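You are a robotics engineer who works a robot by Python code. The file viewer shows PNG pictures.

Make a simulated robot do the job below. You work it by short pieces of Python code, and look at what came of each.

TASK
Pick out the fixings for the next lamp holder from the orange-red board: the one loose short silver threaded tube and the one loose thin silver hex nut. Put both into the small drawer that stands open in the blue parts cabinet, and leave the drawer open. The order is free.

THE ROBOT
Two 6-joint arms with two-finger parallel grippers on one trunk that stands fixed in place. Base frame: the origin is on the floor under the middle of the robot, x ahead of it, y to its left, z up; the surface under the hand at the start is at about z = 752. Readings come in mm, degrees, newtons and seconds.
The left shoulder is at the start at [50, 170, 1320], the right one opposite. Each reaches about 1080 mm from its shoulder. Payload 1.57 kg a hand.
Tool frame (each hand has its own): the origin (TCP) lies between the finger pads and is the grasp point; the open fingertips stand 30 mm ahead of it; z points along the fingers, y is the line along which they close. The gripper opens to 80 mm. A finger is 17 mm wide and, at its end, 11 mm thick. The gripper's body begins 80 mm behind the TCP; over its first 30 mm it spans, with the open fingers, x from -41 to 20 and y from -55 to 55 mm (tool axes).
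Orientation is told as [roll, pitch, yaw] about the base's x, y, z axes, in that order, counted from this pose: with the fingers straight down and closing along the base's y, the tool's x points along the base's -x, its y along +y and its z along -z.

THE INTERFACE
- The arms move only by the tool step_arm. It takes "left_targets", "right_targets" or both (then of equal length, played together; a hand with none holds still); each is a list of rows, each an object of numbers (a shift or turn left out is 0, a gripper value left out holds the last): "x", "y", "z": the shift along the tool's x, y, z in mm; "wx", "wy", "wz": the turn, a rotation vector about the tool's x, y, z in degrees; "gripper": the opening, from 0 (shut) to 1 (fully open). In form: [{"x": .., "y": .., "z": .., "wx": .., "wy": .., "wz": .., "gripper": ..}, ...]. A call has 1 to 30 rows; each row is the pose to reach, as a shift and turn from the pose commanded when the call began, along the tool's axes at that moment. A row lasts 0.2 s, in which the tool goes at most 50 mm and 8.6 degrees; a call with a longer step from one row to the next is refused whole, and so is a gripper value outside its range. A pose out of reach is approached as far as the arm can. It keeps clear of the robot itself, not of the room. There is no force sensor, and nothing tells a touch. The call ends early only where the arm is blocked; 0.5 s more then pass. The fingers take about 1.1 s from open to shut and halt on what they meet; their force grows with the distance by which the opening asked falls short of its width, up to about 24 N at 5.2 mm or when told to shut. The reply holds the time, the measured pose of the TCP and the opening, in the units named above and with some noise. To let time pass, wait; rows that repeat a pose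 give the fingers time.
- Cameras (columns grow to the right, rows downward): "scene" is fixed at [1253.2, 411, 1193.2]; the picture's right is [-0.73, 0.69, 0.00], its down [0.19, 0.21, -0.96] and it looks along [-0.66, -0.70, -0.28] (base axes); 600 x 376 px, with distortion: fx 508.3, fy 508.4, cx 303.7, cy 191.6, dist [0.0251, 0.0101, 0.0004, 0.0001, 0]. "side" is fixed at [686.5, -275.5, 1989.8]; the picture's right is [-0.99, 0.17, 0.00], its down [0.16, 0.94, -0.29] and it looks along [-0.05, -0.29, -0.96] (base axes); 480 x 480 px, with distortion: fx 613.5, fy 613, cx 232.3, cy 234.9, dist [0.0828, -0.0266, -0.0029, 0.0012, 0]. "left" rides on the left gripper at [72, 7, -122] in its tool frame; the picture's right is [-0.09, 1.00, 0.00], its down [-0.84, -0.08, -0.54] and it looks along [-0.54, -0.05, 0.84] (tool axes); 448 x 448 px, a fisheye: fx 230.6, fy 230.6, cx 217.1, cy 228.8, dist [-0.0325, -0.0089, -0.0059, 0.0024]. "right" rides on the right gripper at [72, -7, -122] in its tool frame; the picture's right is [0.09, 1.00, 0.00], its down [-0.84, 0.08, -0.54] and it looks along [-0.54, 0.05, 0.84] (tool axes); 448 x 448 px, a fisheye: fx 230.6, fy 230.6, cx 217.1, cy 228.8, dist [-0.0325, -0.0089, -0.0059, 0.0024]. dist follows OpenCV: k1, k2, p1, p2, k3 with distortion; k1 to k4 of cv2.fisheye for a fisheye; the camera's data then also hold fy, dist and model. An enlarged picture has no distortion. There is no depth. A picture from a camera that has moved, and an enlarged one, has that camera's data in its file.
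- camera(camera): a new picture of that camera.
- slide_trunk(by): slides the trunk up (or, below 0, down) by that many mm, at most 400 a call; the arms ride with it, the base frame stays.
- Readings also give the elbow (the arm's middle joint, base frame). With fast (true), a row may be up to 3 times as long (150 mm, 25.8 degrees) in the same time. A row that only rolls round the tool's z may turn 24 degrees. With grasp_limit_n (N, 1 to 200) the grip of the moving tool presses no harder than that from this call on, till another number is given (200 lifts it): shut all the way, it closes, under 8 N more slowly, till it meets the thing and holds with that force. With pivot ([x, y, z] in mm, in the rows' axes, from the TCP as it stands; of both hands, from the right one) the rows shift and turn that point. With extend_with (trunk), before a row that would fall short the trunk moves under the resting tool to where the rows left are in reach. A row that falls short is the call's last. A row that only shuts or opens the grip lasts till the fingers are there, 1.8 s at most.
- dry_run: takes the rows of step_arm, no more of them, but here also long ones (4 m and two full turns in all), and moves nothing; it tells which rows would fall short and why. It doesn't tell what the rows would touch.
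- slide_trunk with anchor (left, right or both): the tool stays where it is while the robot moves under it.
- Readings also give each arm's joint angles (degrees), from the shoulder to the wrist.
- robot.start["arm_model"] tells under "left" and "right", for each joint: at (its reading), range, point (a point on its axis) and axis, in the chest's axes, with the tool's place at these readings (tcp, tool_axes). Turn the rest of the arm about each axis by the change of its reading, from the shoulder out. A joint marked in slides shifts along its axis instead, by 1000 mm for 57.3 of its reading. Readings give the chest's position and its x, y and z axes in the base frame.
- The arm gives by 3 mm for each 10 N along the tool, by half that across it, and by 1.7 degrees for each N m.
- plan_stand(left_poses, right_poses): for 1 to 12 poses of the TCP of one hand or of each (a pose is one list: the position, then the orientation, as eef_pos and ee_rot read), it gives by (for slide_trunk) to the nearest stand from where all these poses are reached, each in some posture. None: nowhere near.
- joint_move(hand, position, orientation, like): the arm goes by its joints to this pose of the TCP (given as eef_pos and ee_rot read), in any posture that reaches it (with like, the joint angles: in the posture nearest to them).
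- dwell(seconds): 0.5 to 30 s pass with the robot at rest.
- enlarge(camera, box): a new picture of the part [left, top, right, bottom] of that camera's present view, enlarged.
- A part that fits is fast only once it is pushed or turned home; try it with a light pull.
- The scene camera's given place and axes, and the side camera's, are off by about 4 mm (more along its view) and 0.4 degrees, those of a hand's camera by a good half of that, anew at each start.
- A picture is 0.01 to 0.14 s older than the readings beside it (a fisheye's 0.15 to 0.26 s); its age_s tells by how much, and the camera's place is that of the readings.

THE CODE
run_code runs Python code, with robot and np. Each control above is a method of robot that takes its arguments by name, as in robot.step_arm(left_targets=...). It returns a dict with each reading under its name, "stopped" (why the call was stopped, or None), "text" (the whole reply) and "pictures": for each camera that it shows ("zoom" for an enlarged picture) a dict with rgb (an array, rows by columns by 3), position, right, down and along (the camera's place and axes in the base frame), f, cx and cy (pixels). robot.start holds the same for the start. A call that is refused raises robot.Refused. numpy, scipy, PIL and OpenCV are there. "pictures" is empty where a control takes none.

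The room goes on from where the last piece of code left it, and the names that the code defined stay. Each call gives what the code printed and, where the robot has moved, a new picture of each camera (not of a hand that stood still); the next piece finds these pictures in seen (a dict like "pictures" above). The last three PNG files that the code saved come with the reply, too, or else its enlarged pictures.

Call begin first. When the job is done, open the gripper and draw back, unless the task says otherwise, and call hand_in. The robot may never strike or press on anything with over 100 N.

Request:
begin()

```text
The code runs in /workdir/runs/start0.
t: 0.0
left_eef_pos: [791.5, 170.1, 1100.0]
left_ee_rot: [0.0, 0.0, 0.0]
left_finger_gap: 79.9
left_joint angles: [0.0, 0.0, 8.9, 10.7, 0.0, -90.0, 0.0]
left_elbow: [693.4, 169.4, 1319.6]
right_eef_pos: [204.9, -637.0, 1099.1]
right_ee_rot: [0.0, 0.0, 0.0]
right_finger_gap: 80.1
right_joint angles: [71.6, 0.0, 2.7, 2.6, 0.0, -90.0, -71.6]
right_elbow: [173.7, -539.1, 1318.8]
trunk travel left (down, up): [-825.0, 145.0]
chest position: [-0.9, -0.5, 1319.7]
chest axes: [[1.0, 0.0002, -0.0002], [-0.0002, 1.0, 0.0006], [0.0002, -0.0006, 1.0]]
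at 0 s; pictures: scene, right, left, side
```

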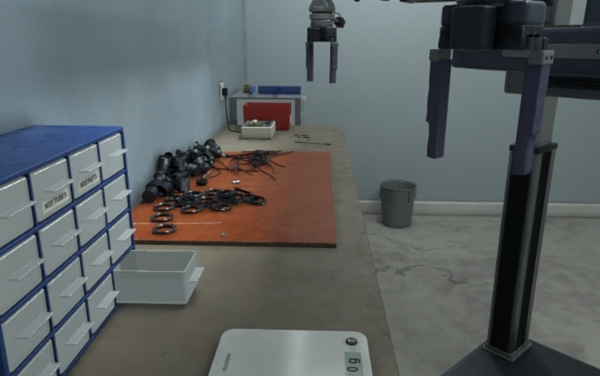

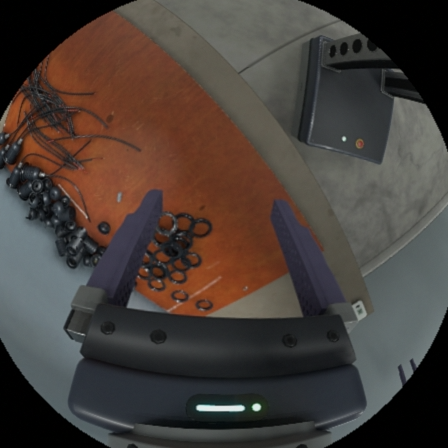

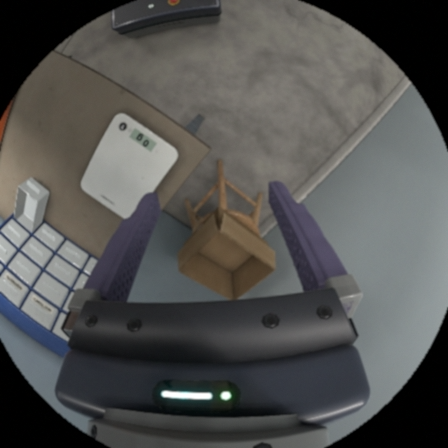

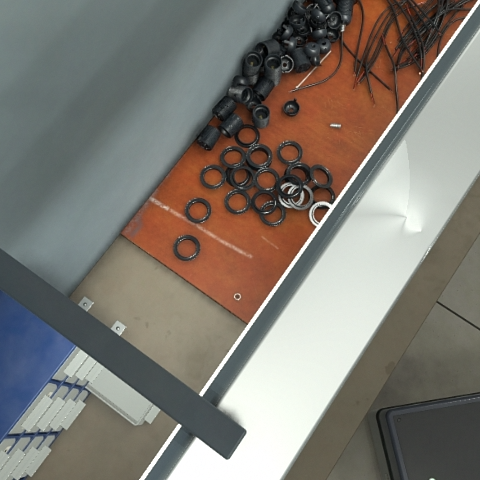

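```python
import json
print(robot.start.keys())
print(robot.start['arm_model'])
for k,v in robot.start['pictures'].items():
    print(k,{a:b for a,b in v.items() if a!='rgb'})
from PIL import Image
z1=robot.enlarge(camera='side',box=[295,85,375,165])
z2=robot.enlarge(camera='side',box=[197,256,277,336])
z3=robot.enlarge(camera='scene',box=[90,130,350,320])
for z in (z1,z2,z3):
    print(z['text']); print({a:b for a,b in z['pictures']['zoom'].items() if a!='rgb'}, z['pictures']['zoom']['rgb'].shape)
```

```text
dict_keys(['stopped', 'text', 't', 'left_eef_pos', 'left_ee_rot', 'left_finger_gap', 'left_joint angles', 'left_elbow', 'right_eef_pos', 'right_ee_rot', 'right_finger_gap', 'right_joint angles', 'right_elbow', 'trunk travel left (down, up)', 'chest position', 'chest axes', 'pictures', 'arm_model'])
{'left': {'at': [0.0, 0.0, 8.88, 10.75, 0.0, -90.0, 0.0], 'range': [[-107.0, 107.0], [0.0, 0.0], [0.0, 14.0], [0.0, 14.0], [-164.0, 164.0], [-115.0, 115.0], [-172.0, 172.0]], 'point': [[49.8, 170.8, -109.4], [49.8, 170.8, 0.6], [484.8, 170.8, 0.7], [692.3, 170.8, 0.7], [692.3, 170.8, 0.7], [792.3, 170.8, 0.7], [792.3, 170.8, -64.3]], 'axis': [[-0.0002, 0.0006, 1.0], [0.0, 0.0, 0.0], [1.0, 0.0, 0.0002], [1.0, 0.0, 0.0002], [-1.0, 0.0, -0.0002], [0.0, -1.0, 0.0006], [-0.0001, 0.0006, 1.0]], 'slides': [False, False, True, True, False, False, False], 'tcp': [792.4, 170.7, -219.3], 'tool_axes': [[-1.0, 0.0, -0.0001], [0.0, 1.0, -0.0006], [0.0001, -0.0006, -1.0]]}, 'right': {'at': [71.62, 0.0, 2.69, 2.55, 0.0, -90.0, -71.62], 'range': [[-107.0, 107.0], [0.0, 0.0], [0.0, 14.0], [0.0, 14.0], [-164.0, 164.0], [-115.0, 115.0], [-172.0, 172.0]], 'point': [[49.8, -169.2, -109.2], [49.8, -169.2, 0.8], [152.8, -479.3, 1.0], [173.2, -540.6, 1.1], [173.2, -540.6, 1.1], [204.7, -635.5,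 1.1], [204.7, -635.5, -63.9]], 'axis': [[0.0002, -0.0006, -1.0], [0.0, 0.0, 0.0], [0.3153, -0.949, 0.0007], [0.3153, -0.949, 0.0007], [0.3153, -0.949, 0.0007], [-0.949, -0.3153, 0.0001], [0.0001, -0.0007, -1.0]], 'slides': [False, False, True, True, False, False, False], 'tcp': [204.7, -635.6, -218.9], 'tool_axes': [[-1.0, 0.0, -0.0001], [0.0, 1.0, -0.0007], [0.0001, -0.0007, -1.0]]}}
scene {'position': array([1253.2,  411. , 1193.2]), 'right': array([-0.7274,  0.6862,  0.    ]), 'down': array([ 0.1942,  0.2058, -0.9591]), 'along': array([-0.6582, -0.6977, -0.2829]), 'f': 508.3, 'cx': 303.7, 'cy': 191.6, 'fy': 508.4, 'dist': array([0.0251, 0.0101, 0.0004, 0.0001, 0.    ]), 'model': 'radial', 'age_s': 0.076}
right {'position': array([ 132.5, -642.5, 1221.1]), 'right': array([-9.200e-02,  9.957e-01, -4.000e-04]), 'down': array([0.8365, 0.0776, 0.5424]), 'along': array([ 0.5401,  0.0496, -0.8401]), 'f': 230.6, 'cx': 217.1, 'cy': 228.8, 'fy': 230.6, 'dist': array([-0.0325, -0.0089, -0.0059,  0.0024]), 'model': 'fisheye', 'age_s': 0.214}
left {'position': array([ 720.9,  176.7, 1221.2]), 'right': array([ 9.170e-02,  9.958e-01, -1.000e-04]), 'down': array([ 0.8367, -0.077 ,  0.5422]), 'along': array([ 0.5398, -0.0497, -0.8403]), 'f': 230.6, 'cx': 217.1, 'cy': 228.8, 'fy': 230.6, 'dist': array([-0.0325, -0.0089, -0.0059,  0.0024]), 'model': 'fisheye', 'age_s': 0.237}
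side {'position': array([ 686.5, -275.5, 1989.8]), 'right': array([-0.9856,  0.1693,  0.    ]), 'down': array([ 0.1619,  0.9429, -0.2912]), 'along': array([-0.0493, -0.287 , -0.9567]), 'f': 613.5, 'cx': 232.3, 'cy': 234.9, 'fy': 613.0, 'dist': array([ 0.0828, -0.0266, -0.0029,  0.0012,  0.    ]), 'model': 'radial', 'age_s': 0.112}
6.04 times; it has an f, cx and cy of its own
{'position': array([ 686.5, -275.5, 1989.8]), 'right': array([-0.9856,  0.1693,  0.    ]), 'down': array([ 0.1619,  0.9429, -0.2912]), 'along': array([-0.0493, -0.287 , -0.9567]), 'f': 3703.0, 'cx': -375.5, 'cy': 898.5, 'age_s': 0.112} (480, 480, 3)
6.00 times; it has an f, cx and cy of its own
{'position': array([ 686.5, -275.5, 1989.8]), 'right': array([-0.9856,  0.1693,  0.    ]), 'down': array([ 0.1619,  0.9429, -0.2912]), 'along': array([-0.0493, -0.287 , -0.9567]), 'f': 3680.3, 'cx': 211.7, 'cy': -126.6, 'age_s': 0.112} (480, 480, 3)
1.99 times; it has an f, cx and cy of its own
{'position': array([1253.2,  411. , 1193.2]), 'right': array([-0.7274,  0.6862,  0.    ]), 'down': array([ 0.1942,  0.2058, -0.9591]), 'along': array([-0.6582, -0.6977, -0.2829]), 'f': 1009.5, 'cx': 465.1, 'cy': 122.1, 'age_s': 0.076} (377, 600, 3)
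at 0 s; pictures: 002_zoom.png, 003_zoom.png, 004_zoom.png
```

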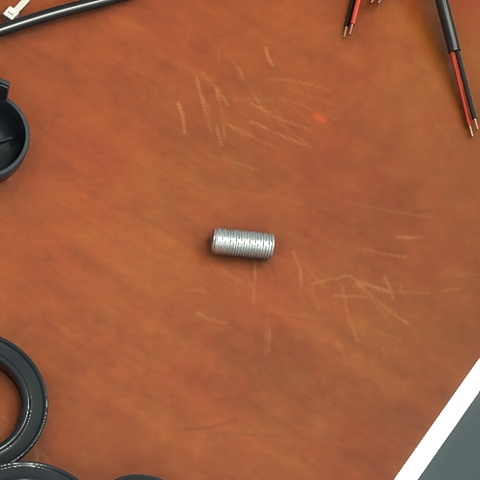

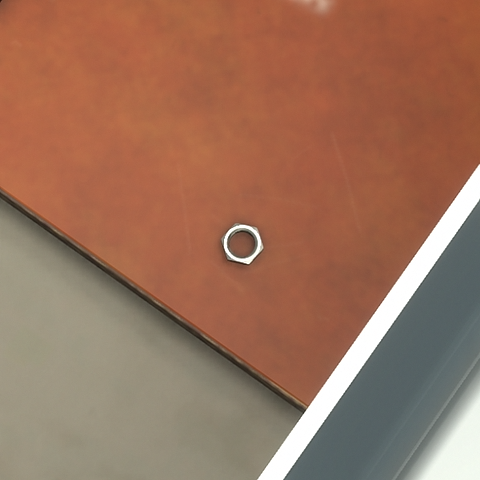

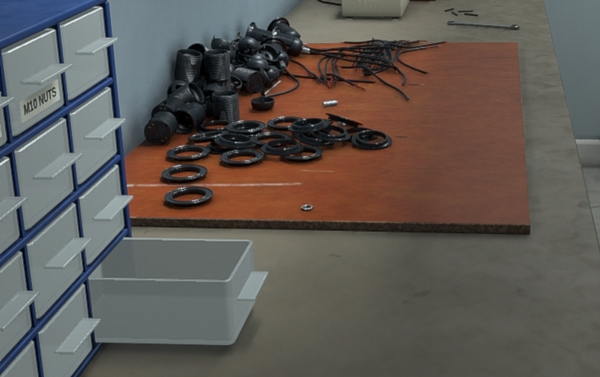

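```python
import cv2
from scipy.spatial.transform import Rotation as Rot
def ray(p,u,v):
    K=np.array([[p['f'],0,p['cx']],[0,p.get('fy',p['f']),p['cy']],[0,0,1.]])
    pt=np.array([[[u,v]]],float)
    if p.get('model')=='fisheye':
        x,y=cv2.fisheye.undistortPoints(pt,K,np.array(p['dist'],float))[0,0]
    elif p.get('model')=='radial':
        x,y=cv2.undistortPoints(pt,K,np.array(p['dist'],float))[0,0]
    else:
        x,y=(u-p['cx'])/p['f'],(v-p['cy'])/p['f']
    d=x*np.array(p['right'])+y*np.array(p['down'])+np.array(p['along'])
    return np.array(p['position'],float),d/np.linalg.norm(d)
def onz(p,u,v,z):
    o,d=ray(p,u,v); return o+d*(z-o[2])/d[2]
def tri(*rs):
    A=np.zeros((3,3));b=np.zeros(3)
    for o,d in rs:
        M=np.eye(3)-np.outer(d,d);A+=M;b+=M@o
    X=np.linalg.solve(A,b)
    return X,[round(float(np.linalg.norm(np.cross(X-o,d))),2) for o,d in rs]
def proj(p,X):
    X=np.atleast_2d(np.array(X,float))-p['position']
    C=np.stack([X@p['right'],X@p['down'],X@p['along']],1)
    K=np.array([[p['f'],0,p['cx']],[0,p.get('fy',p['f']),p['cy']],[0,0,1.]])
    if p.get('model')=='fisheye':
        return cv2.fisheye.projectPoints(C[None],np.zeros(3),np.zeros(3),K,np.array(p['dist'],float))[0][0]
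    return cv2.projectPoints(C,np.zeros(3),np.zeros(3),K,np.array(p.get('dist',[0]*5),float))[0][:,0]
np.set_printoptions(precision=2,suppress=True)
sT=z1['pictures']['zoom'];sN=z2['pictures']['zoom'];sc=z3['pictures']['zoom']
print('tube',tri(ray(sT,243,244),ray(sc,330,103)))
print('nut',tri(ray(sN,242,244),ray(sc,307,208)))
a=robot.enlarge(camera='scene',box=[110,240,210,310])['pictures']['zoom']
b=robot.enlarge(camera='side',box=[50,320,190,460])['pictures']['zoom']
c=robot.enlarge(camera='scene',box=[190,170,290,250])['pictures']['zoom']
```

```text
tube (array([ 359.94, -846.2 ,  773.96]), [1.02, 1.02])
nut (array([ 635.22, -511.9 ,  766.21]), [0.33, 0.33])
at 0 s; pictures: 005_zoom.png, 006_zoom.png, 007_zoom.png
```

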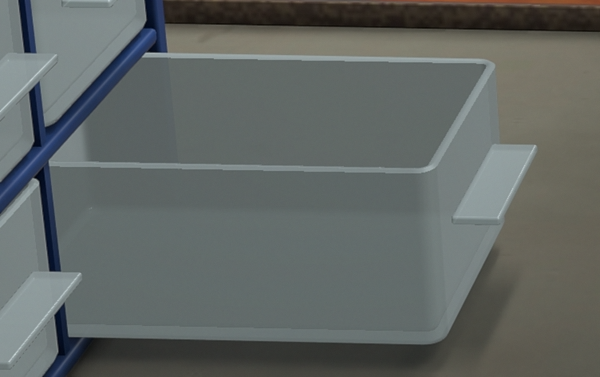

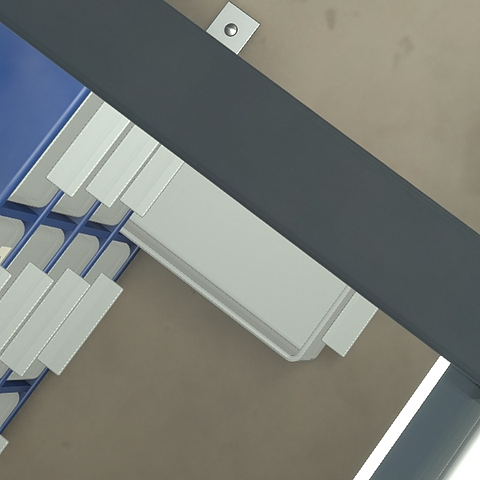

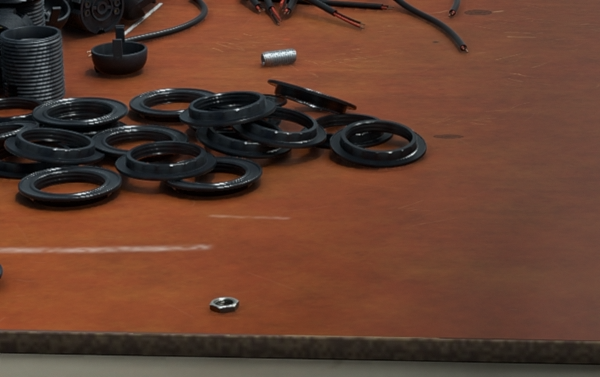

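```python
print('tube',tri(ray(sT,243,244),ray(c,279,58)))
print('nut',tri(ray(sN,242,244),ray(c,224,304)))
X,_=tri(ray(a,428,171),ray(b,295,359));print('drawer near front top corner',X,_)
zt=X[2]
for uv in [(428,171),(492,62),(50,164),(145,55)]: print(uv,onz(a,*uv,zt))
print('handle',tri(ray(a,501,222),ray(b,343,356)))
for uv in [(213,228),(275,235),(273,260),(212,252)]: print(onz(sT,*uv,771))
for uv in [(237,223),(257,228),(264,248),(249,265),(228,261),(221,240)]: print(onz(sN,*uv,766))
S=robot.start['pictures']
for uv in [(336,246),(331,152),(135,241)]: print('board',onz(S['scene'],*uv,764))
for uv in [(121,235),(248,323)]: print('board',onz(S['side'],*uv,764))
print(robot.plan_stand(right_poses=[[360,-846,790,0,0,0],[635,-512,790,0,0,0],[850,-250,800,0,0,0]])['text'])
```

```text
tube (array([ 359.61, -846.87,  772.6 ]), [0.97, 0.97])
nut (array([ 635.39, -511.86,  766.93]), [0.16, 0.16])
drawer near front top corner [ 859.1  -301.79  819.11] [0.22, 0.22]
(428, 171) [ 859.25 -301.96  819.11]
(492, 62) [ 797.87 -363.32  819.11]
(50, 164) [ 943.64 -388.59  819.11]
(145, 55) [ 882.24 -451.36  819.11]
handle (array([ 836.48, -299.17,  794.71]), [0.34, 0.34])
[ 369.32 -856.37  771.  ]
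[ 347.69 -849.79  771.  ]
[ 350.61 -840.11  771.  ]
[ 371.75 -847.    771.  ]
[ 635.9  -519.51  766.  ]
[ 629.54 -516.68  766.  ]
[ 628.4  -509.53  766.  ]
[ 634.38 -504.67  766.  ]
[ 641.12 -507.21  766.  ]
[ 642.22 -514.68  766.  ]
board [ 492.01 -292.82  764.  ]
board [-215.34 -984.35  764.  ]
board [ 797.76 -622.51  764.  ]
board [ 852.01 -682.16  764.  ]
board [ 623.63 -456.25  764.  ]
by: None
at 0 s; pictures: scene, side
```

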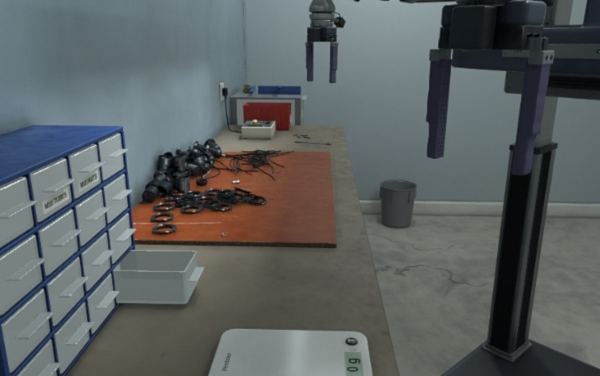

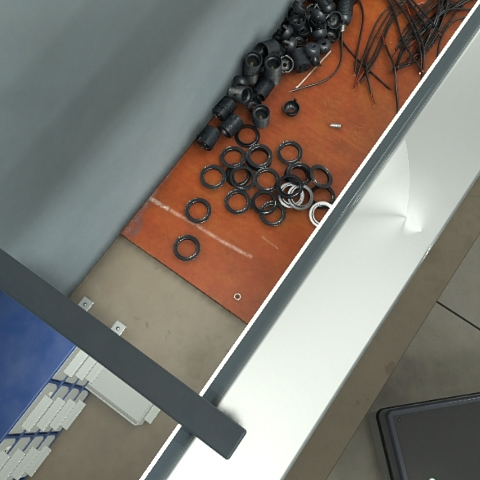

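```python
R0=np.diag([-1.,1,-1])
def Rof(rpy): return Rot.from_euler('xyz',rpy,degrees=True).as_matrix()@R0
last=dict(robot.start)
def upd(r):
    global last
    for k,v in r.items():
        if k!='pictures': last[k]=v
    return r
def pose(h='right'): return np.array(last[h+'_eef_pos'],float),Rof(last[h+'_ee_rot'])
def rows_to(h,P,rpy,step=30,rstep=6,grip=None,n=None):
    p,R=pose(h)
    d=R.T@(np.array(P,float)-p) if P is not None else np.zeros(3)
    w=Rot.from_matrix(R.T@Rof(rpy)).as_rotvec(degrees=True) if rpy is not None else np.zeros(3)
    if n is None: n=int(max(1,np.ceil(np.linalg.norm(d)/step),np.ceil(np.linalg.norm(w)/rstep)))
    rows=[]
    for i in range(1,n+1):
        s=i/n
        r=dict(x=d[0]*s,y=d[1]*s,z=d[2]*s,wx=w[0]*s,wy=w[1]*s,wz=w[2]*s)
        r={k:float(v) for k,v in r.items()}
        if grip is not None: r['gripper']=grip
        rows.append(r)
    return rows
def show(h='right'):
    print('t',last['t'],h,last[h+'_eef_pos'],last[h+'_ee_rot'],'gap',last[h+'_finger_gap'],'q',last[h+'_joint angles'],'chest',last['chest position'],'stopped',last['stopped'])
def go(h,P,rpy=None,**k):
    kw={a:k.pop(a) for a in list(k) if a in('grasp_limit_n','extend_with')}
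    r=upd(robot.step_arm(**{h+'_targets':rows_to(h,P,rpy,**k)},**kw)); show(h); return r
for uv in [(345,128),(398,375)]: print('edge',onz(S['scene'],*uv,752))
for uv in [(123,126)]:
    o,d=ray(S['scene'],*uv)
    n=np.array([-0.7,0.714,0]); t=(np.array([882,-451,0])-o)@n/(d@n); print('cab top',o+t*d)
print(robot.dry_run(left_targets=rows_to('left',[470,170,1100],[0,0,0]))['text'])
r=go('left',[470,170,1100],[0,0,0])
print(r['text'])
```

```text
edge [ -754.41 -1396.68   752.  ]
edge [744.77  61.31 752.  ]
cab top [ 867.93 -464.8  1048.75]
every row is in reach
t 2.8 left [470.1, 169.8, 1100.6] [0.1, -0.1, 0.0] gap 79.9 q [0.1, 0.0, 0.1, 1.0, 0.0, -89.9, 0.0] chest [-1.4, -0.5, 1319.7] stopped None
t: 2.8
left_eef_pos: [470.1, 169.8, 1100.6]
left_ee_rot: [0.1, -0.1, 0.0]
left_finger_gap: 79.9
left_joint angles: [0.1, 0.0, 0.1, 1.0, 0.0, -89.9, 0.0]
left_elbow: [369.6, 167.7, 1318.2]
right_eef_pos: [204.5, -636.9, 1099.2]
right_ee_rot: [0.1, 0.0, 0.0]
right_finger_gap: 80.1
right_joint angles: [71.6, 0.0, 2.7, 2.6, 0.0, -90.0, -71.6]
right_elbow: [173.7, -539.1, 1318.8]
left joints allow a turn about the tool's z of: [170.0, -170.0]
trunk travel left (down, up): [-825.0, 145.0]
chest position: [-1.4, -0.5, 1319.7]
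chest axes: [[1.0, 0.0, 0.0002], [0.0, 1.0, 0.0006], [-0.0002, -0.0006, 1.0]]
at 3 s; pictures: scene, left, side
```

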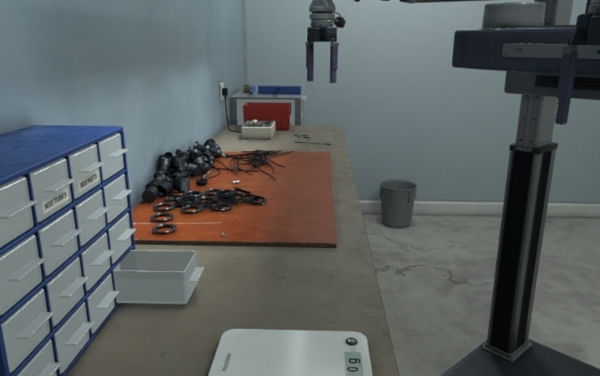

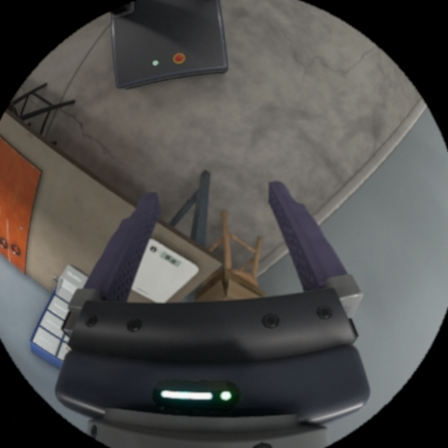

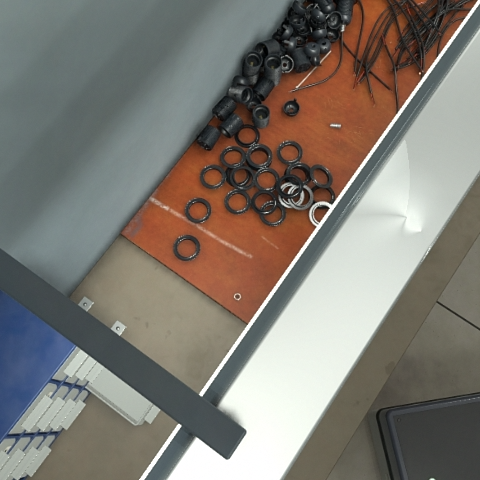

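```python
print(robot.dry_run(right_targets=rows_to('right',[760,-380,1100],[0,0,-45]))['text'])
r=go('right',[740,-340,1100],[0,0,-45])
print(r['text'])
w=robot.enlarge(camera='scene',box=[100,0,400,188])['pictures']['zoom']
```

```text
every row is in reach
t 7.4 right [740.4, -338.6, 1099.3] [0.1, 0.0, -44.7] gap 80.1 q [13.7, 0.0, 8.9, 8.8, 0.0, -89.9, 31.0] chest [-0.5, -0.0, 1319.7] stopped None
t: 7.4
left_eef_pos: [469.2, 170.2, 1099.6]
left_ee_rot: [0.1, 0.0, 0.0]
left_finger_gap: 79.9
left_joint angles: [0.1, 0.0, 0.1, 1.0, 0.0, -90.0, -0.1]
left_elbow: [369.6, 167.7, 1318.2]
right_eef_pos: [740.4, -338.6, 1099.3]
right_ee_rot: [0.1, 0.0, -44.7]
right_finger_gap: 80.1
right_joint angles: [13.7, 0.0, 8.9, 8.8, 0.0, -89.9, 31.0]
right_elbow: [641.4, -317.4, 1319.9]
right joints allow a turn about the tool's z of: [140.0, -200.0]
trunk travel left (down, up): [-825.0, 145.0]
chest position: [-0.5, -0.0, 1319.7]
chest axes: [[1.0, -0.0001, -0.0004], [0.0001, 1.0, 0.0002], [0.0004, -0.0002, 1.0]]
at 7 s; pictures: scene, right, side, 015_zoom.png
```

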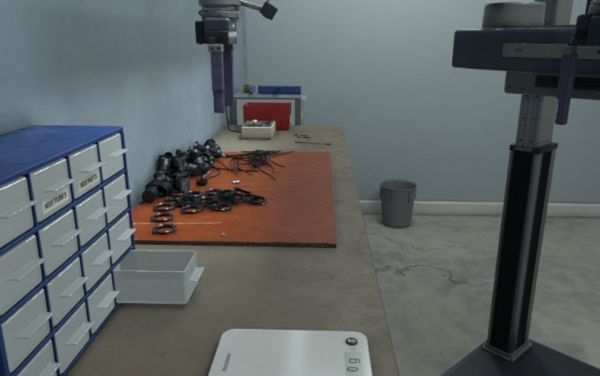

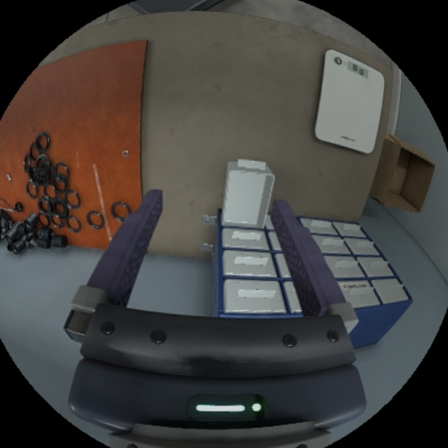

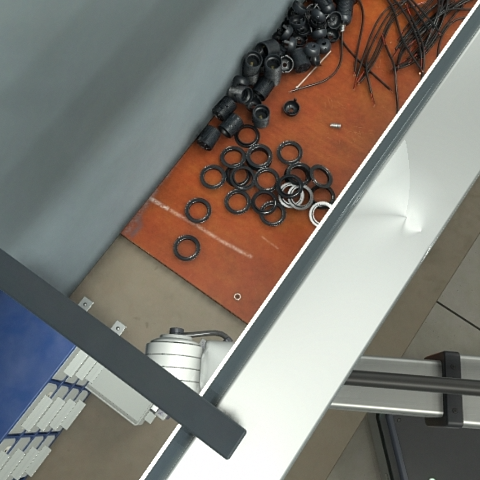

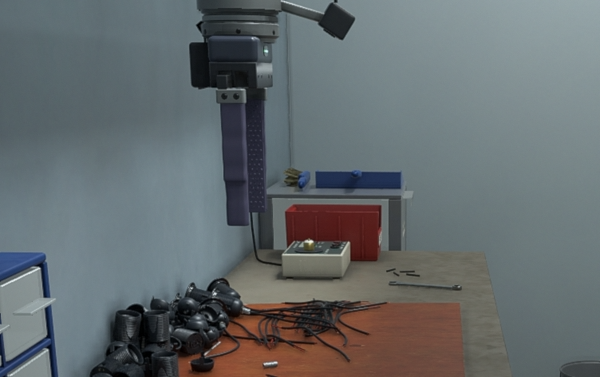

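```python
d1=robot.enlarge(camera='right',box=[195,150,305,260])['pictures']['zoom']
d2=robot.enlarge(camera='right',box=[195,220,305,330])['pictures']['zoom']
d3=robot.enlarge(camera='side',box=[120,300,280,460])['pictures']['zoom']
H1=seen['right']
```

```text
at 7 s; pictures: 017_zoom.png, 018_zoom.png, 019_zoom.png
```

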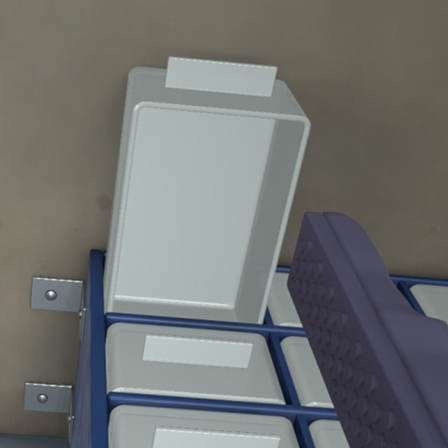

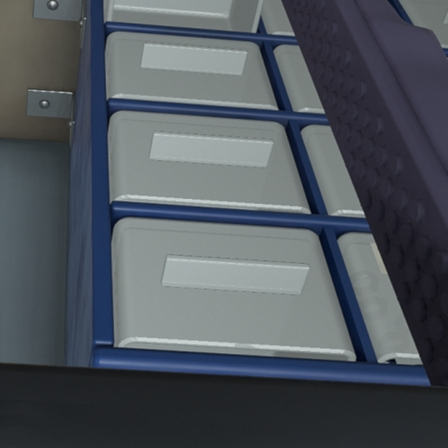

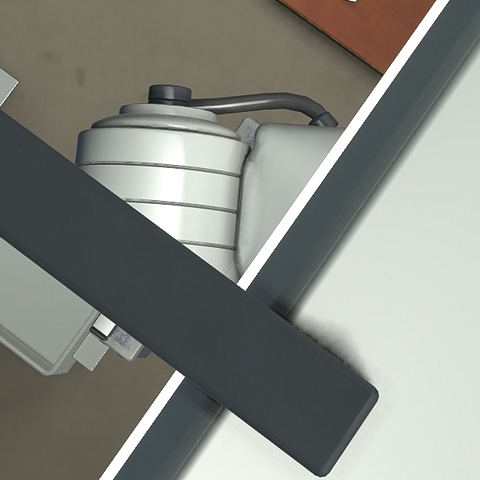

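```python
eu=np.array([-0.7,0.714,0]); eu/=np.linalg.norm(eu); ev=np.array([eu[1],-eu[0],0])
def uvz(X): return np.array([X@eu,X@ev,X[2]])
c1,e=tri(ray(a,428,171),ray(b,295,359),ray(d1,309,120));print(c1,e,uvz(c1))
c2,e=tri(ray(a,492,62),ray(d1,135,103));print(c2,e,uvz(c2))
for uv in [(309,120),(135,103),(104,313),(265,323)]:
    X=onz(d1,*uv,818);print('rim',X,uvz(X))
X,e=tri(ray(a,501,222),ray(b,343,356),ray(d1,277,67));print('handle',X,e,uvz(X))
X,e=tri(ray(sc,116,39),ray(d2,165,255));print('top handle',X,e,uvz(X))
X,e=tri(ray(a,441,341),ray(d1,284,82));print('drawer bottom corner',X,e,uvz(X))
print('wrist px',proj(d3,[740.4,-338.6,1319.7]))
for uv in [(78,165),(80,130),(150,88),(190,88),(245,150)]:
    X=onz(d3,*uv,1320);print(X-[740.4,-338.6,1320],uvz(X-[740.4,-338.6,1320]))
r=go('right',[560,-560,1099],[0,0,-30],step=40)
r=go('right',[360,-846,1099],[0,0,-17.4],step=40)
r=upd(robot.slide_trunk(by=-190));show()
```

```text
[ 860.02 -299.96  820.38] [0.4, 2.12, 2.02] [-816.27  404.12  820.38]
[ 800.92 -357.84  821.66] [0.16, 0.16] [-816.23  321.4   821.66]
rim [ 862.21 -298.27  818.  ] [-816.59  406.87  818.  ]
rim [ 801.86 -358.34  818.  ] [-817.24  321.72  818.  ]
rim [ 885.1  -444.42  818.  ] [-936.98  320.91  818.  ]
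rim [ 947.51 -378.97  818.  ] [-933.94  411.29  818.  ]
handle [ 837.41 -297.8   795.85] [0.56, 1.72, 1.64] [-798.9   389.49  795.85]
top handle [ 883.09 -418.05 1013.22] [2.85, 2.85] [-916.74  337.93 1013.22]
drawer bottom corner [ 860.65 -298.62  761.26] [0.21, 0.21] [-815.75  405.51  761.26]
wrist px [[157.5  211.55]]
[ 25.74 -20.99   0.  ] [-33.01   3.69   0.  ]
[ 23.42 -33.22   0.  ] [-40.12  -6.53   0.  ]
[ -3.56 -43.93   0.  ] [-28.88 -33.3    0.  ]
[-17.86 -41.47   0.  ] [-17.11 -41.79   0.  ]
[-34.08 -16.11   0.  ] [ 12.36 -35.62   0.  ]
t 9.7 right [557.3, -559.7, 1099.4] [0.0, -0.3, -30.4] gap 80.1 q [37.4, 0.0, 6.9, 6.8, -0.1, -89.8, -7.0] chest [-0.8, -0.3, 1319.7] stopped None
t 12.0 right [369.9, -830.7, 1097.7] [-0.1, 0.4, -17.9] gap 80.1 q [64.0, 0.0, 9.6, 9.5, -0.3, -90.1, -46.0] chest [-1.0, -0.7, 1319.7] stopped None
t 14.5 right [371.0, -832.7, 908.9] [-0.2, 0.4, -18.1] gap 80.1 q [64.0, 0.0, 9.6, 9.5, -0.4, -90.1, -45.9] chest [0.5, -1.5, 1129.6] stopped None
at 14 s; pictures: scene, right, left, side
```

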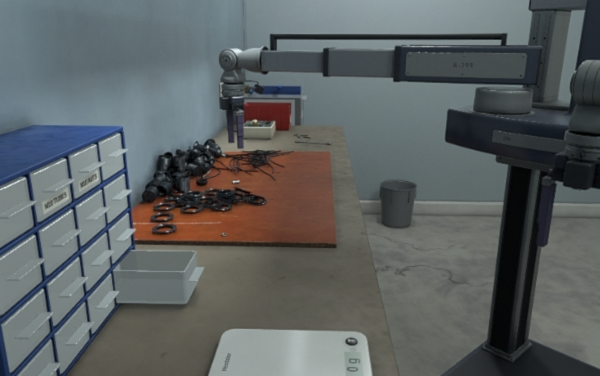

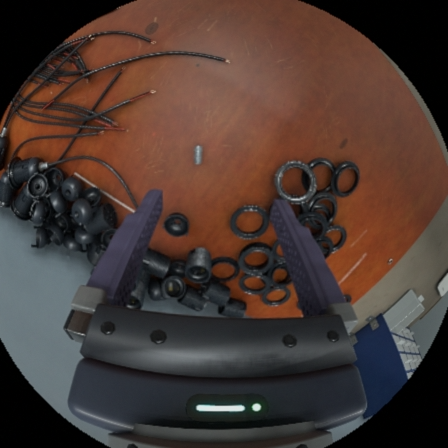

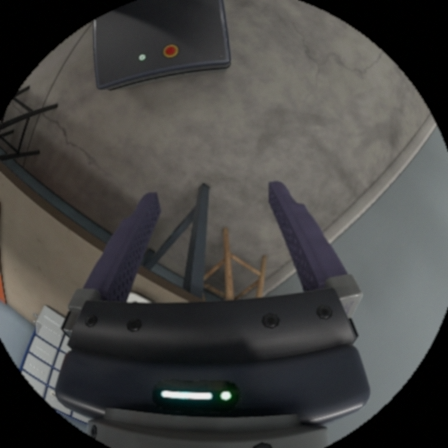

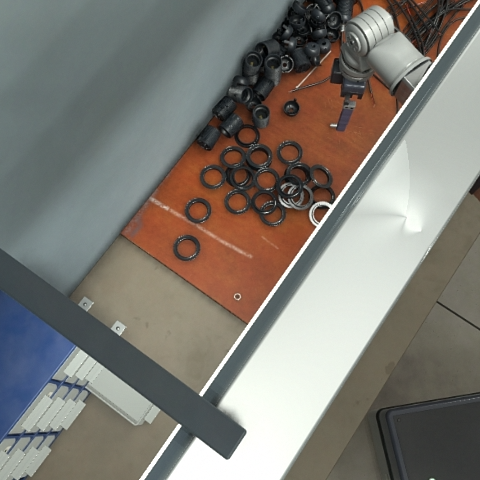

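```python
print(r['text'])
r=upd(robot.step_arm(right_targets=[{'x':0}]*2));print(r['text'])
t1=robot.enlarge(camera='right',box=[160,115,240,195])['pictures']['zoom']
print({k:v for k,v in t1.items() if k!='rgb'})
```

```text
t: 14.5
left_eef_pos: [470.4, 169.4, 909.3]
left_ee_rot: [0.1, 0.0, 0.0]
left_finger_gap: 79.9
left_joint angles: [0.1, 0.0, 0.1, 1.0, 0.0, -90.0, -0.1]
left_elbow: [372.1, 168.7, 1129.9]
right_eef_pos: [371.0, -832.7, 908.9]
right_ee_rot: [-0.2, 0.4, -18.1]
right_finger_gap: 80.1
right_joint angles: [64.0, 0.0, 9.6, 9.5, -0.4, -90.1, -45.9]
right_elbow: [330.0, -743.1, 1131.1]
trunk travel left (down, up): [-635.0, 335.0]
chest position: [0.5, -1.5, 1129.6]
chest axes: [[1.0, 0.0, 0.0], [0.0, 1.0, 0.001], [0.0, -0.001, 1.0]]
t: 15.0
left_eef_pos: [470.4, 169.6, 909.7]
left_ee_rot: [0.1, 0.0, 0.0]
left_finger_gap: 79.9
left_joint angles: [0.1, 0.0, 0.1, 1.0, 0.0, -90.0, -0.1]
left_elbow: [369.9, 168.8, 1127.9]
right_eef_pos: [370.8, -831.6, 909.5]
right_ee_rot: [-0.2, 0.4, -18.1]
right_finger_gap: 80.1
right_joint angles: [64.0, 0.0, 9.6, 9.5, -0.4, -90.1, -46.0]
right_elbow: [327.4, -743.4, 1130.7]
right joints allow a turn about the tool's z of: [210.0, -120.0]
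trunk travel left (down, up): [-635.0, 335.0]
chest position: [-0.4, -1.9, 1129.7]
chest axes: [[1.0, 0.0, 0.0], [0.0, 1.0, 0.0009], [0.0, -0.0009, 1.0]]
{'position': array([ 299. , -814.2, 1030.8]), 'right': array([ 0.22,  0.97, -0.  ]), 'down': array([ 0.82, -0.19,  0.54]), 'along': array([ 0.52, -0.12, -0.84]), 'f': 1092.6, 'cx': 316.8, 'cy': 609.3, 'age_s': 0.234}
at 15 s; pictures: scene, side, 025_zoom.png
```

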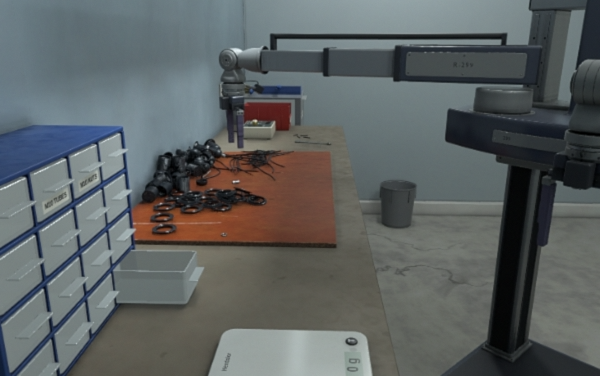

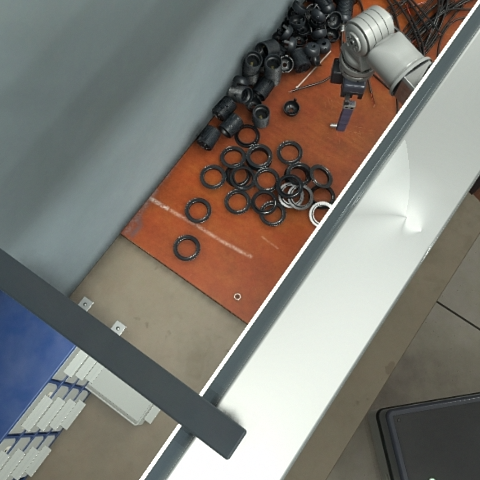

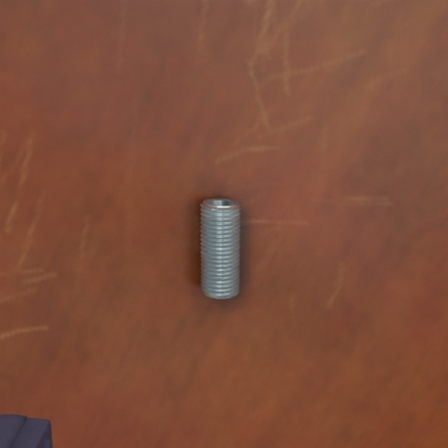

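```python
def go(h,P,rpy=None,**k):
    kw={a:k.pop(a) for a in list(k) if a in('grasp_limit_n','extend_with')}
    k.setdefault('step',20)
    r=upd(robot.step_arm(**{h+'_targets':rows_to(h,P,rpy,**k)},**kw)); show(h)
    ex=[l for l in r['text'].split('\n') if not l.startswith(('t:','left','right_','right joints','trunk travel','chest'))]
    if ex: print(ex)
    return r
def trunk(by):
    r=upd(robot.slide_trunk(by=float(by)));show();return r
def zoom_at(cam,X,half=40):
    p=robot.camera(camera=cam)['pictures'][cam]
    u,v=proj(p,X)[0]
    u=int(round(u));v=int(round(v))
    return robot.enlarge(camera=cam,box=[u-half,v-half,u+half,v+half])['pictures']['zoom']
print(tri(ray(t1,220,249),ray(sT,243,244),ray(c,279,58)), onz(t1,220,249,770))
go('right',[360,-846,909],[0,0,-17.4],step=10)
trunk(-60)
t2=zoom_at('right',[360,-846,770])
print(proj(t2,[360,-846,770]))
```

```text
(array([ 358.23, -849.75,  770.96]), [1.83, 2.03, 1.67]) [ 358.38 -851.73  770.  ]
t 15.8 right [359.5, -846.2, 909.5] [0.2, -0.3, -17.3] gap 80.1 q [65.5, 0.0, 9.9, 9.8, 0.3, -89.9, -48.1] chest [-0.6, -2.0, 1129.7] stopped None
t 17.1 right [358.9, -847.3, 849.2] [0.1, -0.3, -17.3] gap 80.1 q [65.5, 0.0, 9.9, 9.8, 0.2, -89.8, -48.1] chest [-0.7, -1.4, 1070.9] stopped None
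[[220.85 236.76]]
at 17 s; pictures: scene, right, left, side, 030_zoom.png
```

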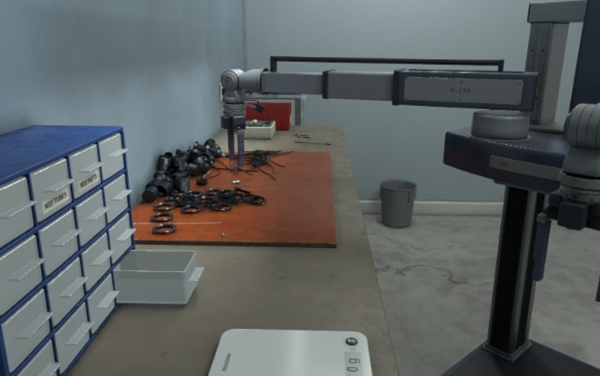

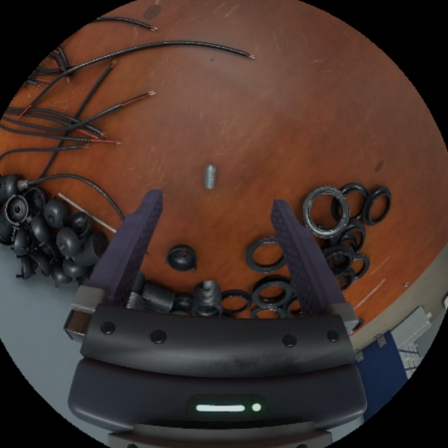

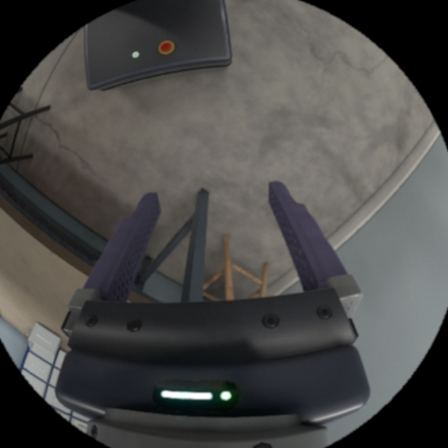

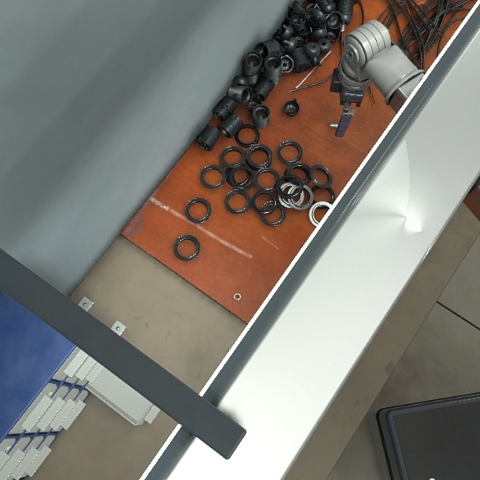

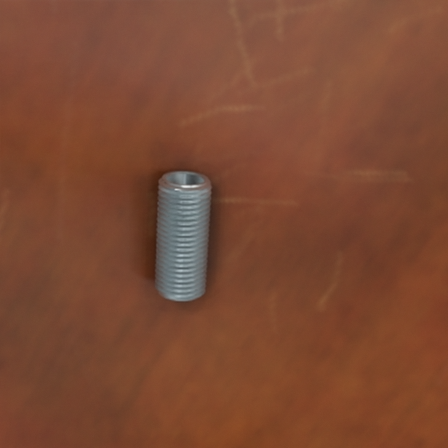

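```python
print(tri(ray(t1,220,249),ray(t2,183,236),ray(sT,243,244),ray(c,279,58)), onz(t2,183,236,770))
def grip(g,**k):
    r=upd(robot.step_arm(right_targets=[{'gripper':g}],**k));show();return r
grip(0.0)
upd(robot.dwell(seconds=0.5))
p,R=pose()
f0=robot.enlarge(camera='right',box=[180,160,260,240])['pictures']['zoom']
print('tip corners',proj(f0,[p+R@np.array([x,0,30]) for x in (8.5,0,-8.5)]), 'tcp',proj(f0,[p+R@np.array([8.5,0,0])]))
f0pose=(p,R)
fs=zoom_at('scene',p+R@np.array([0,0,45]),half=32)
print(proj(fs,[p+R@np.array([0,0,30]),p,[359,-850,770]]))
```

```text
(array([ 358.07, -850.68,  770.59]), [0.96, 1.72, 2.53, 2.1]) [ 358.47 -852.47  770.  ]
t 18.7 right [359.7, -845.1, 849.1] [0.3, -0.2, -17.3] gap 0.0 q [65.5, 0.0, 9.9, 9.8, 0.3, -90.0, -48.1] chest [-0.6, -1.4, 1070.4] stopped None
tip corners [[211.6  183.51]
 [205.78 241.88]
 [200.28 297.11]] tcp [[212.32 293.48]]
[[298.4  162.8 ]
 [296.3  106.87]
 [299.24 252.23]]
at 19 s; pictures: scene, right, side, 034_zoom.png, 036_zoom.png
```

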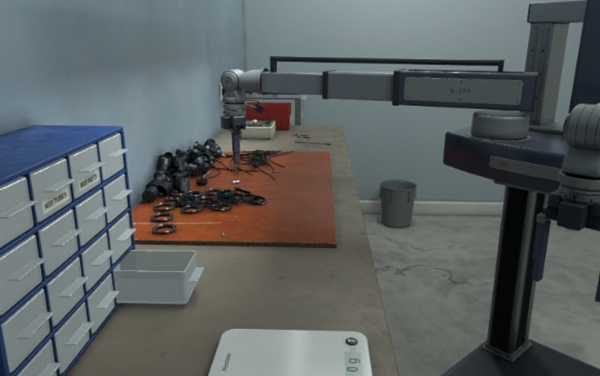

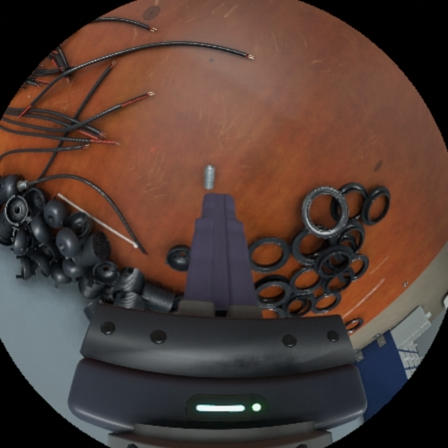

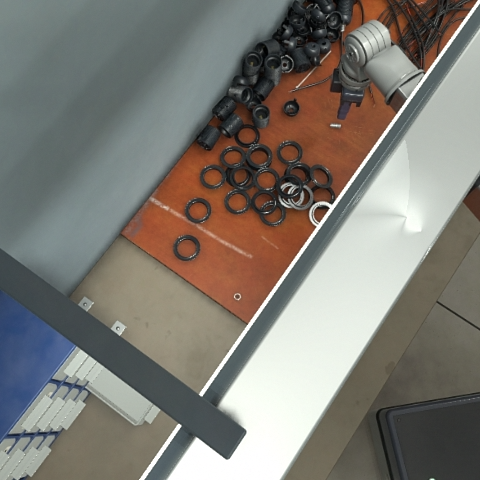

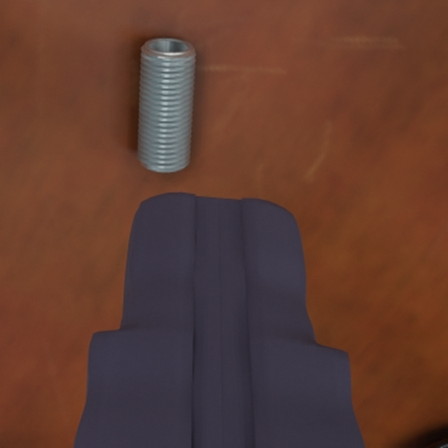

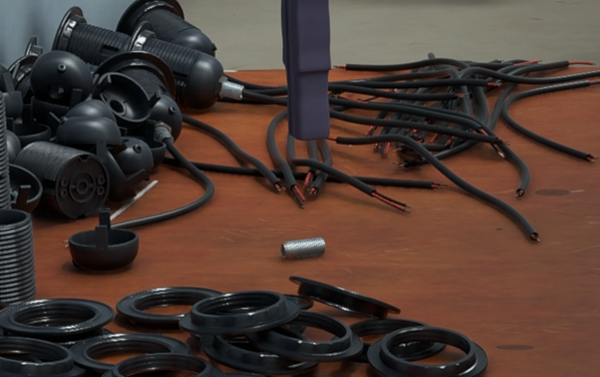

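```python
for z in (757,762,770):
    print(z,onz(t1,220,249,z),onz(t2,183,236,z),onz(f0,166,105,z),onz(sT,243,244,z), 'dia',np.linalg.norm(onz(t2,157,236,z)-onz(t2,209,238,z)),'ends',onz(t2,185,181,z),onz(t2,180,291,z))
grip(0.4)
T=(onz(t2,183,236,757)+onz(f0,166,105,757))/2
go('right',[T[0],T[1],last['right_eef_pos'][2]],[0,0,-17.4],step=5)
trunk(-45)
p,R=pose()
t3=robot.enlarge(camera='right',box=[170,150,270,250])['pictures']['zoom']
fs=zoom_at('scene',p+R@np.array([0,0,30]),half=32)
print(proj(t3,[T]+[p+R@np.array([8.5,y,30]) for y in (-16,16)]))
```

```text
757 [ 361.34 -853.6   757.  ] [ 363.07 -853.86  757.  ] [ 362.52 -853.67  757.  ] [ 356.2  -854.81  757.  ] dia 9.72850228026673 ends [ 353.   -851.16  757.  ] [ 373.63 -856.9   757.  ]
762 [ 360.2  -852.88  762.  ] [ 361.3  -853.33  762.  ] [ 360.74 -853.13  762.  ] [ 357.54 -852.46  762.  ] dia 9.501094559830367 ends [ 351.47 -850.69  762.  ] [ 371.62 -856.3   762.  ]
770 [ 358.38 -851.73  770.  ] [ 358.47 -852.47  770.  ] [ 357.9  -852.28  770.  ] [ 359.68 -848.7   770.  ] dia 9.137242207132111 ends [ 349.02 -849.93  770.  ] [ 368.4  -855.33  770.  ]
t 20.4 right [359.0, -845.9, 848.9] [0.3, -0.2, -17.3] gap 31.8 q [65.5, 0.0, 9.9, 9.8, 0.4, -90.1, -48.1] chest [-0.6, -1.4, 1070.4] stopped None
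t 21.2 right [364.0, -854.8, 849.2] [-0.1, 0.0, -17.4] gap 31.8 q [65.4, 0.0, 10.1, 10.0, -0.1, -89.9, -48.0] chest [-0.6, -1.5, 1070.4] stopped None
t 22.3 right [363.2, -855.1, 805.8] [-0.1, 0.0, -17.4] gap 31.8 q [65.4, 0.0, 10.1, 10.0, -0.1, -89.9, -48.0] chest [-0.2, -2.0, 1024.0] stopped None
[[213.82 193.46]
 [115.12 187.01]
 [306.3  203.21]]
at 22 s; pictures: scene, right, left, side, 041_zoom.png, 043_zoom.png
```

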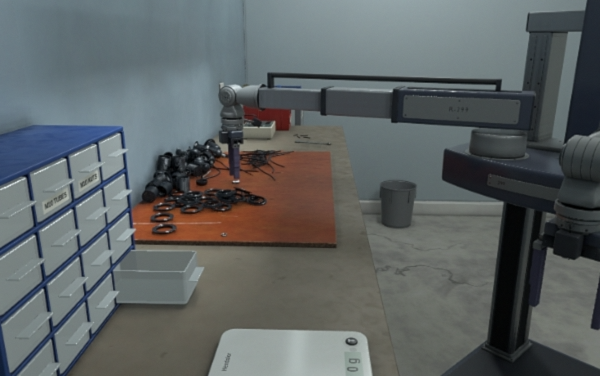

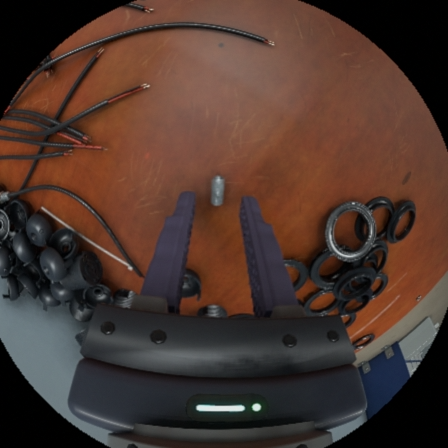

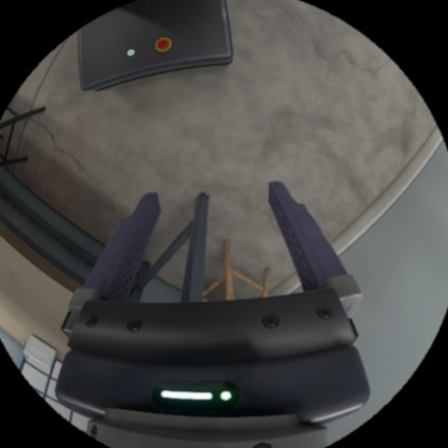

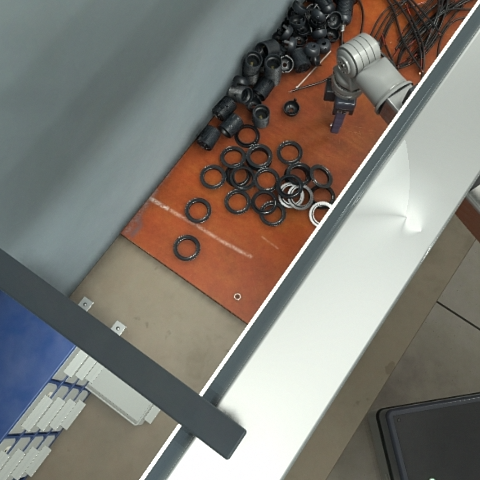

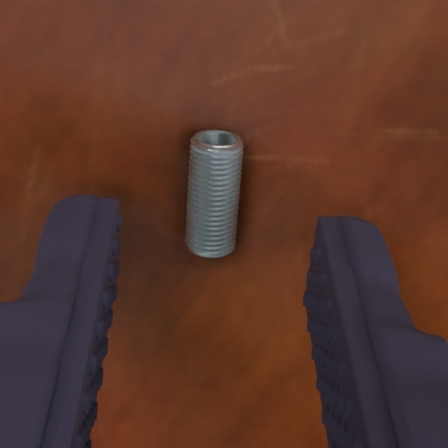

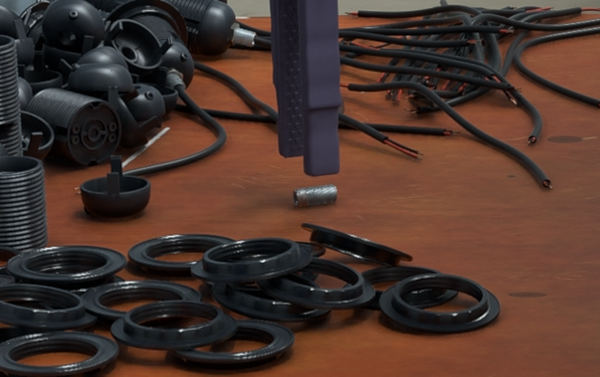

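```python
go('right',[360.3,-854,last['right_eef_pos'][2]],[0,0,-16.8],n=2)
trunk(-16)
def mean_pose(n=6):
    ps=[]
    for i in range(n):
        r=upd(robot.dwell(seconds=0.5)); ps.append(r['right_eef_pos']+r['right_ee_rot']+[r['chest position'][2]])
    ps=np.array(ps); print('mean',ps.mean(0),'sd',ps.std(0)); 
    last['right_eef_pos']=list(ps.mean(0)[:3]); last['right_ee_rot']=list(ps.mean(0)[3:6])
    return ps.mean(0)
mean_pose()
p,R=pose()
t4=robot.enlarge(camera='right',box=[170,150,270,250])['pictures']['zoom']
fs=robot.enlarge(camera='scene',box=[205,160,265,198])['pictures']['zoom']
```

```text
t 23.0 right [358.2, -853.2, 804.6] [0.0, -0.1, -16.9] gap 31.8 q [65.5, 0.0, 10.1, 10.0, 0.0, -90.0, -48.7] chest [-0.2, -2.0, 1024.0] stopped None
t 23.8 right [360.2, -854.6, 788.0] [0.0, -0.1, -17.0] gap 31.8 q [65.5, 0.0, 10.1, 10.0, -0.1, -90.0, -48.7] chest [0.4, -0.6, 1009.0] stopped None
mean [ 360.22 -854.6   788.      0.     -0.1   -17.   1009.1 ] sd [0.04 0.   0.   0.   0.   0.   0.  ]
at 27 s; pictures: scene, right, left, side, 053_zoom.png, 054_zoom.png
```

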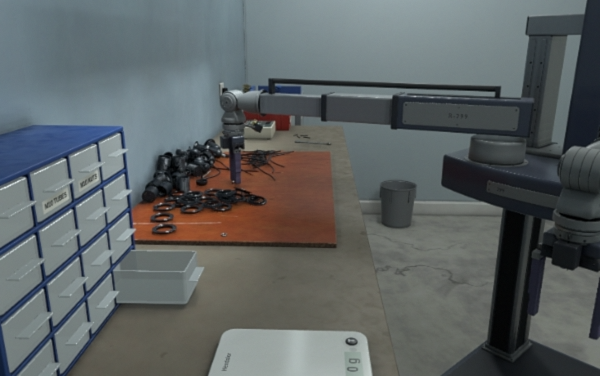

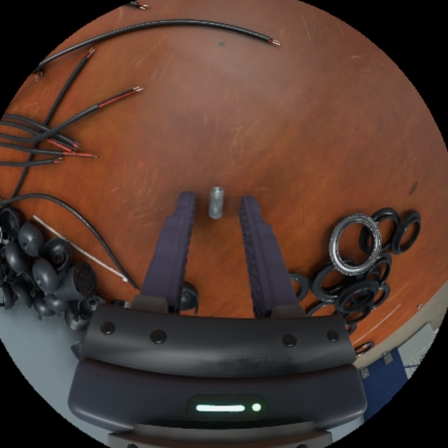

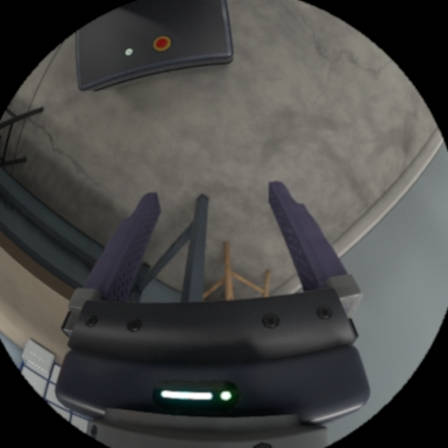

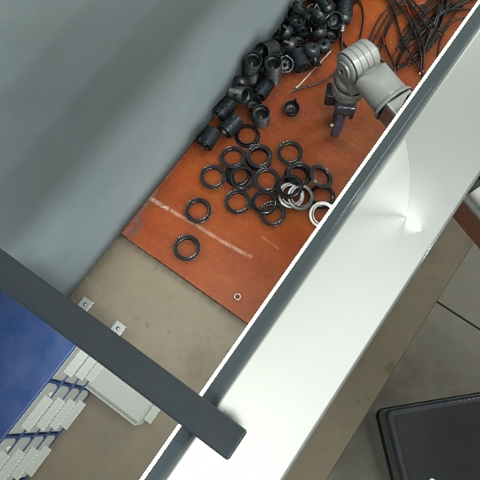

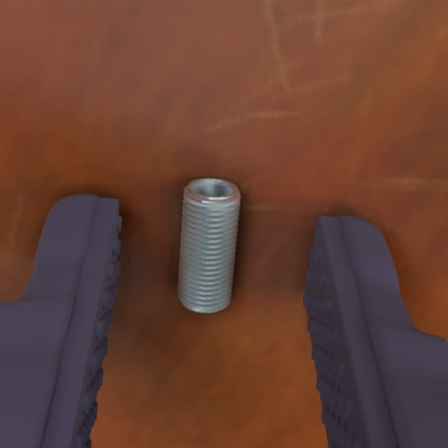

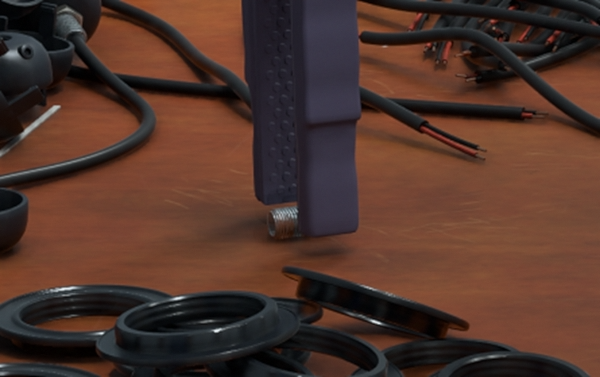

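```python
trunk(-4)
fs=robot.enlarge(camera='scene',box=[205,160,265,198])['pictures']['zoom']
r=upd(robot.step_arm(right_targets=[{'gripper':0.2}]));show()
r=grip(0.0,grasp_limit_n=12)
upd(robot.dwell(seconds=0.5));show()
t5=robot.enlarge(camera='right',box=[170,150,270,250])['pictures']['zoom']
```

```text
t 27.7 right [359.7, -853.6, 784.8] [0.0, -0.1, -17.0] gap 31.8 q [65.6, 0.0, 10.1, 10.0, -0.1, -90.0, -48.7] chest [0.6, -1.9, 1004.9] stopped None
t 28.5 right [359.7, -853.6, 784.8] [0.0, 0.0, -17.0] gap 15.9 q [65.6, 0.0, 10.1, 10.0, 0.0, -90.0, -48.7] chest [0.6, -1.9, 1004.9] stopped None
t 29.5 right [359.9, -853.7, 784.9] [0.2, 0.1, -16.8] gap 8.6 q [65.6, 0.0, 10.1, 10.0, 0.0, -90.2, -48.7] chest [0.5, -1.8, 1004.9] stopped None
t 30.0 right [359.9, -853.6, 784.9] [0.2, 0.1, -16.8] gap 8.5 q [65.6, 0.0, 10.1, 10.0, 0.0, -90.1, -48.7] chest [0.6, -1.8, 1005.0] stopped None
at 30 s; pictures: scene, right, left, side, 057_zoom.png, 061_zoom.png
```

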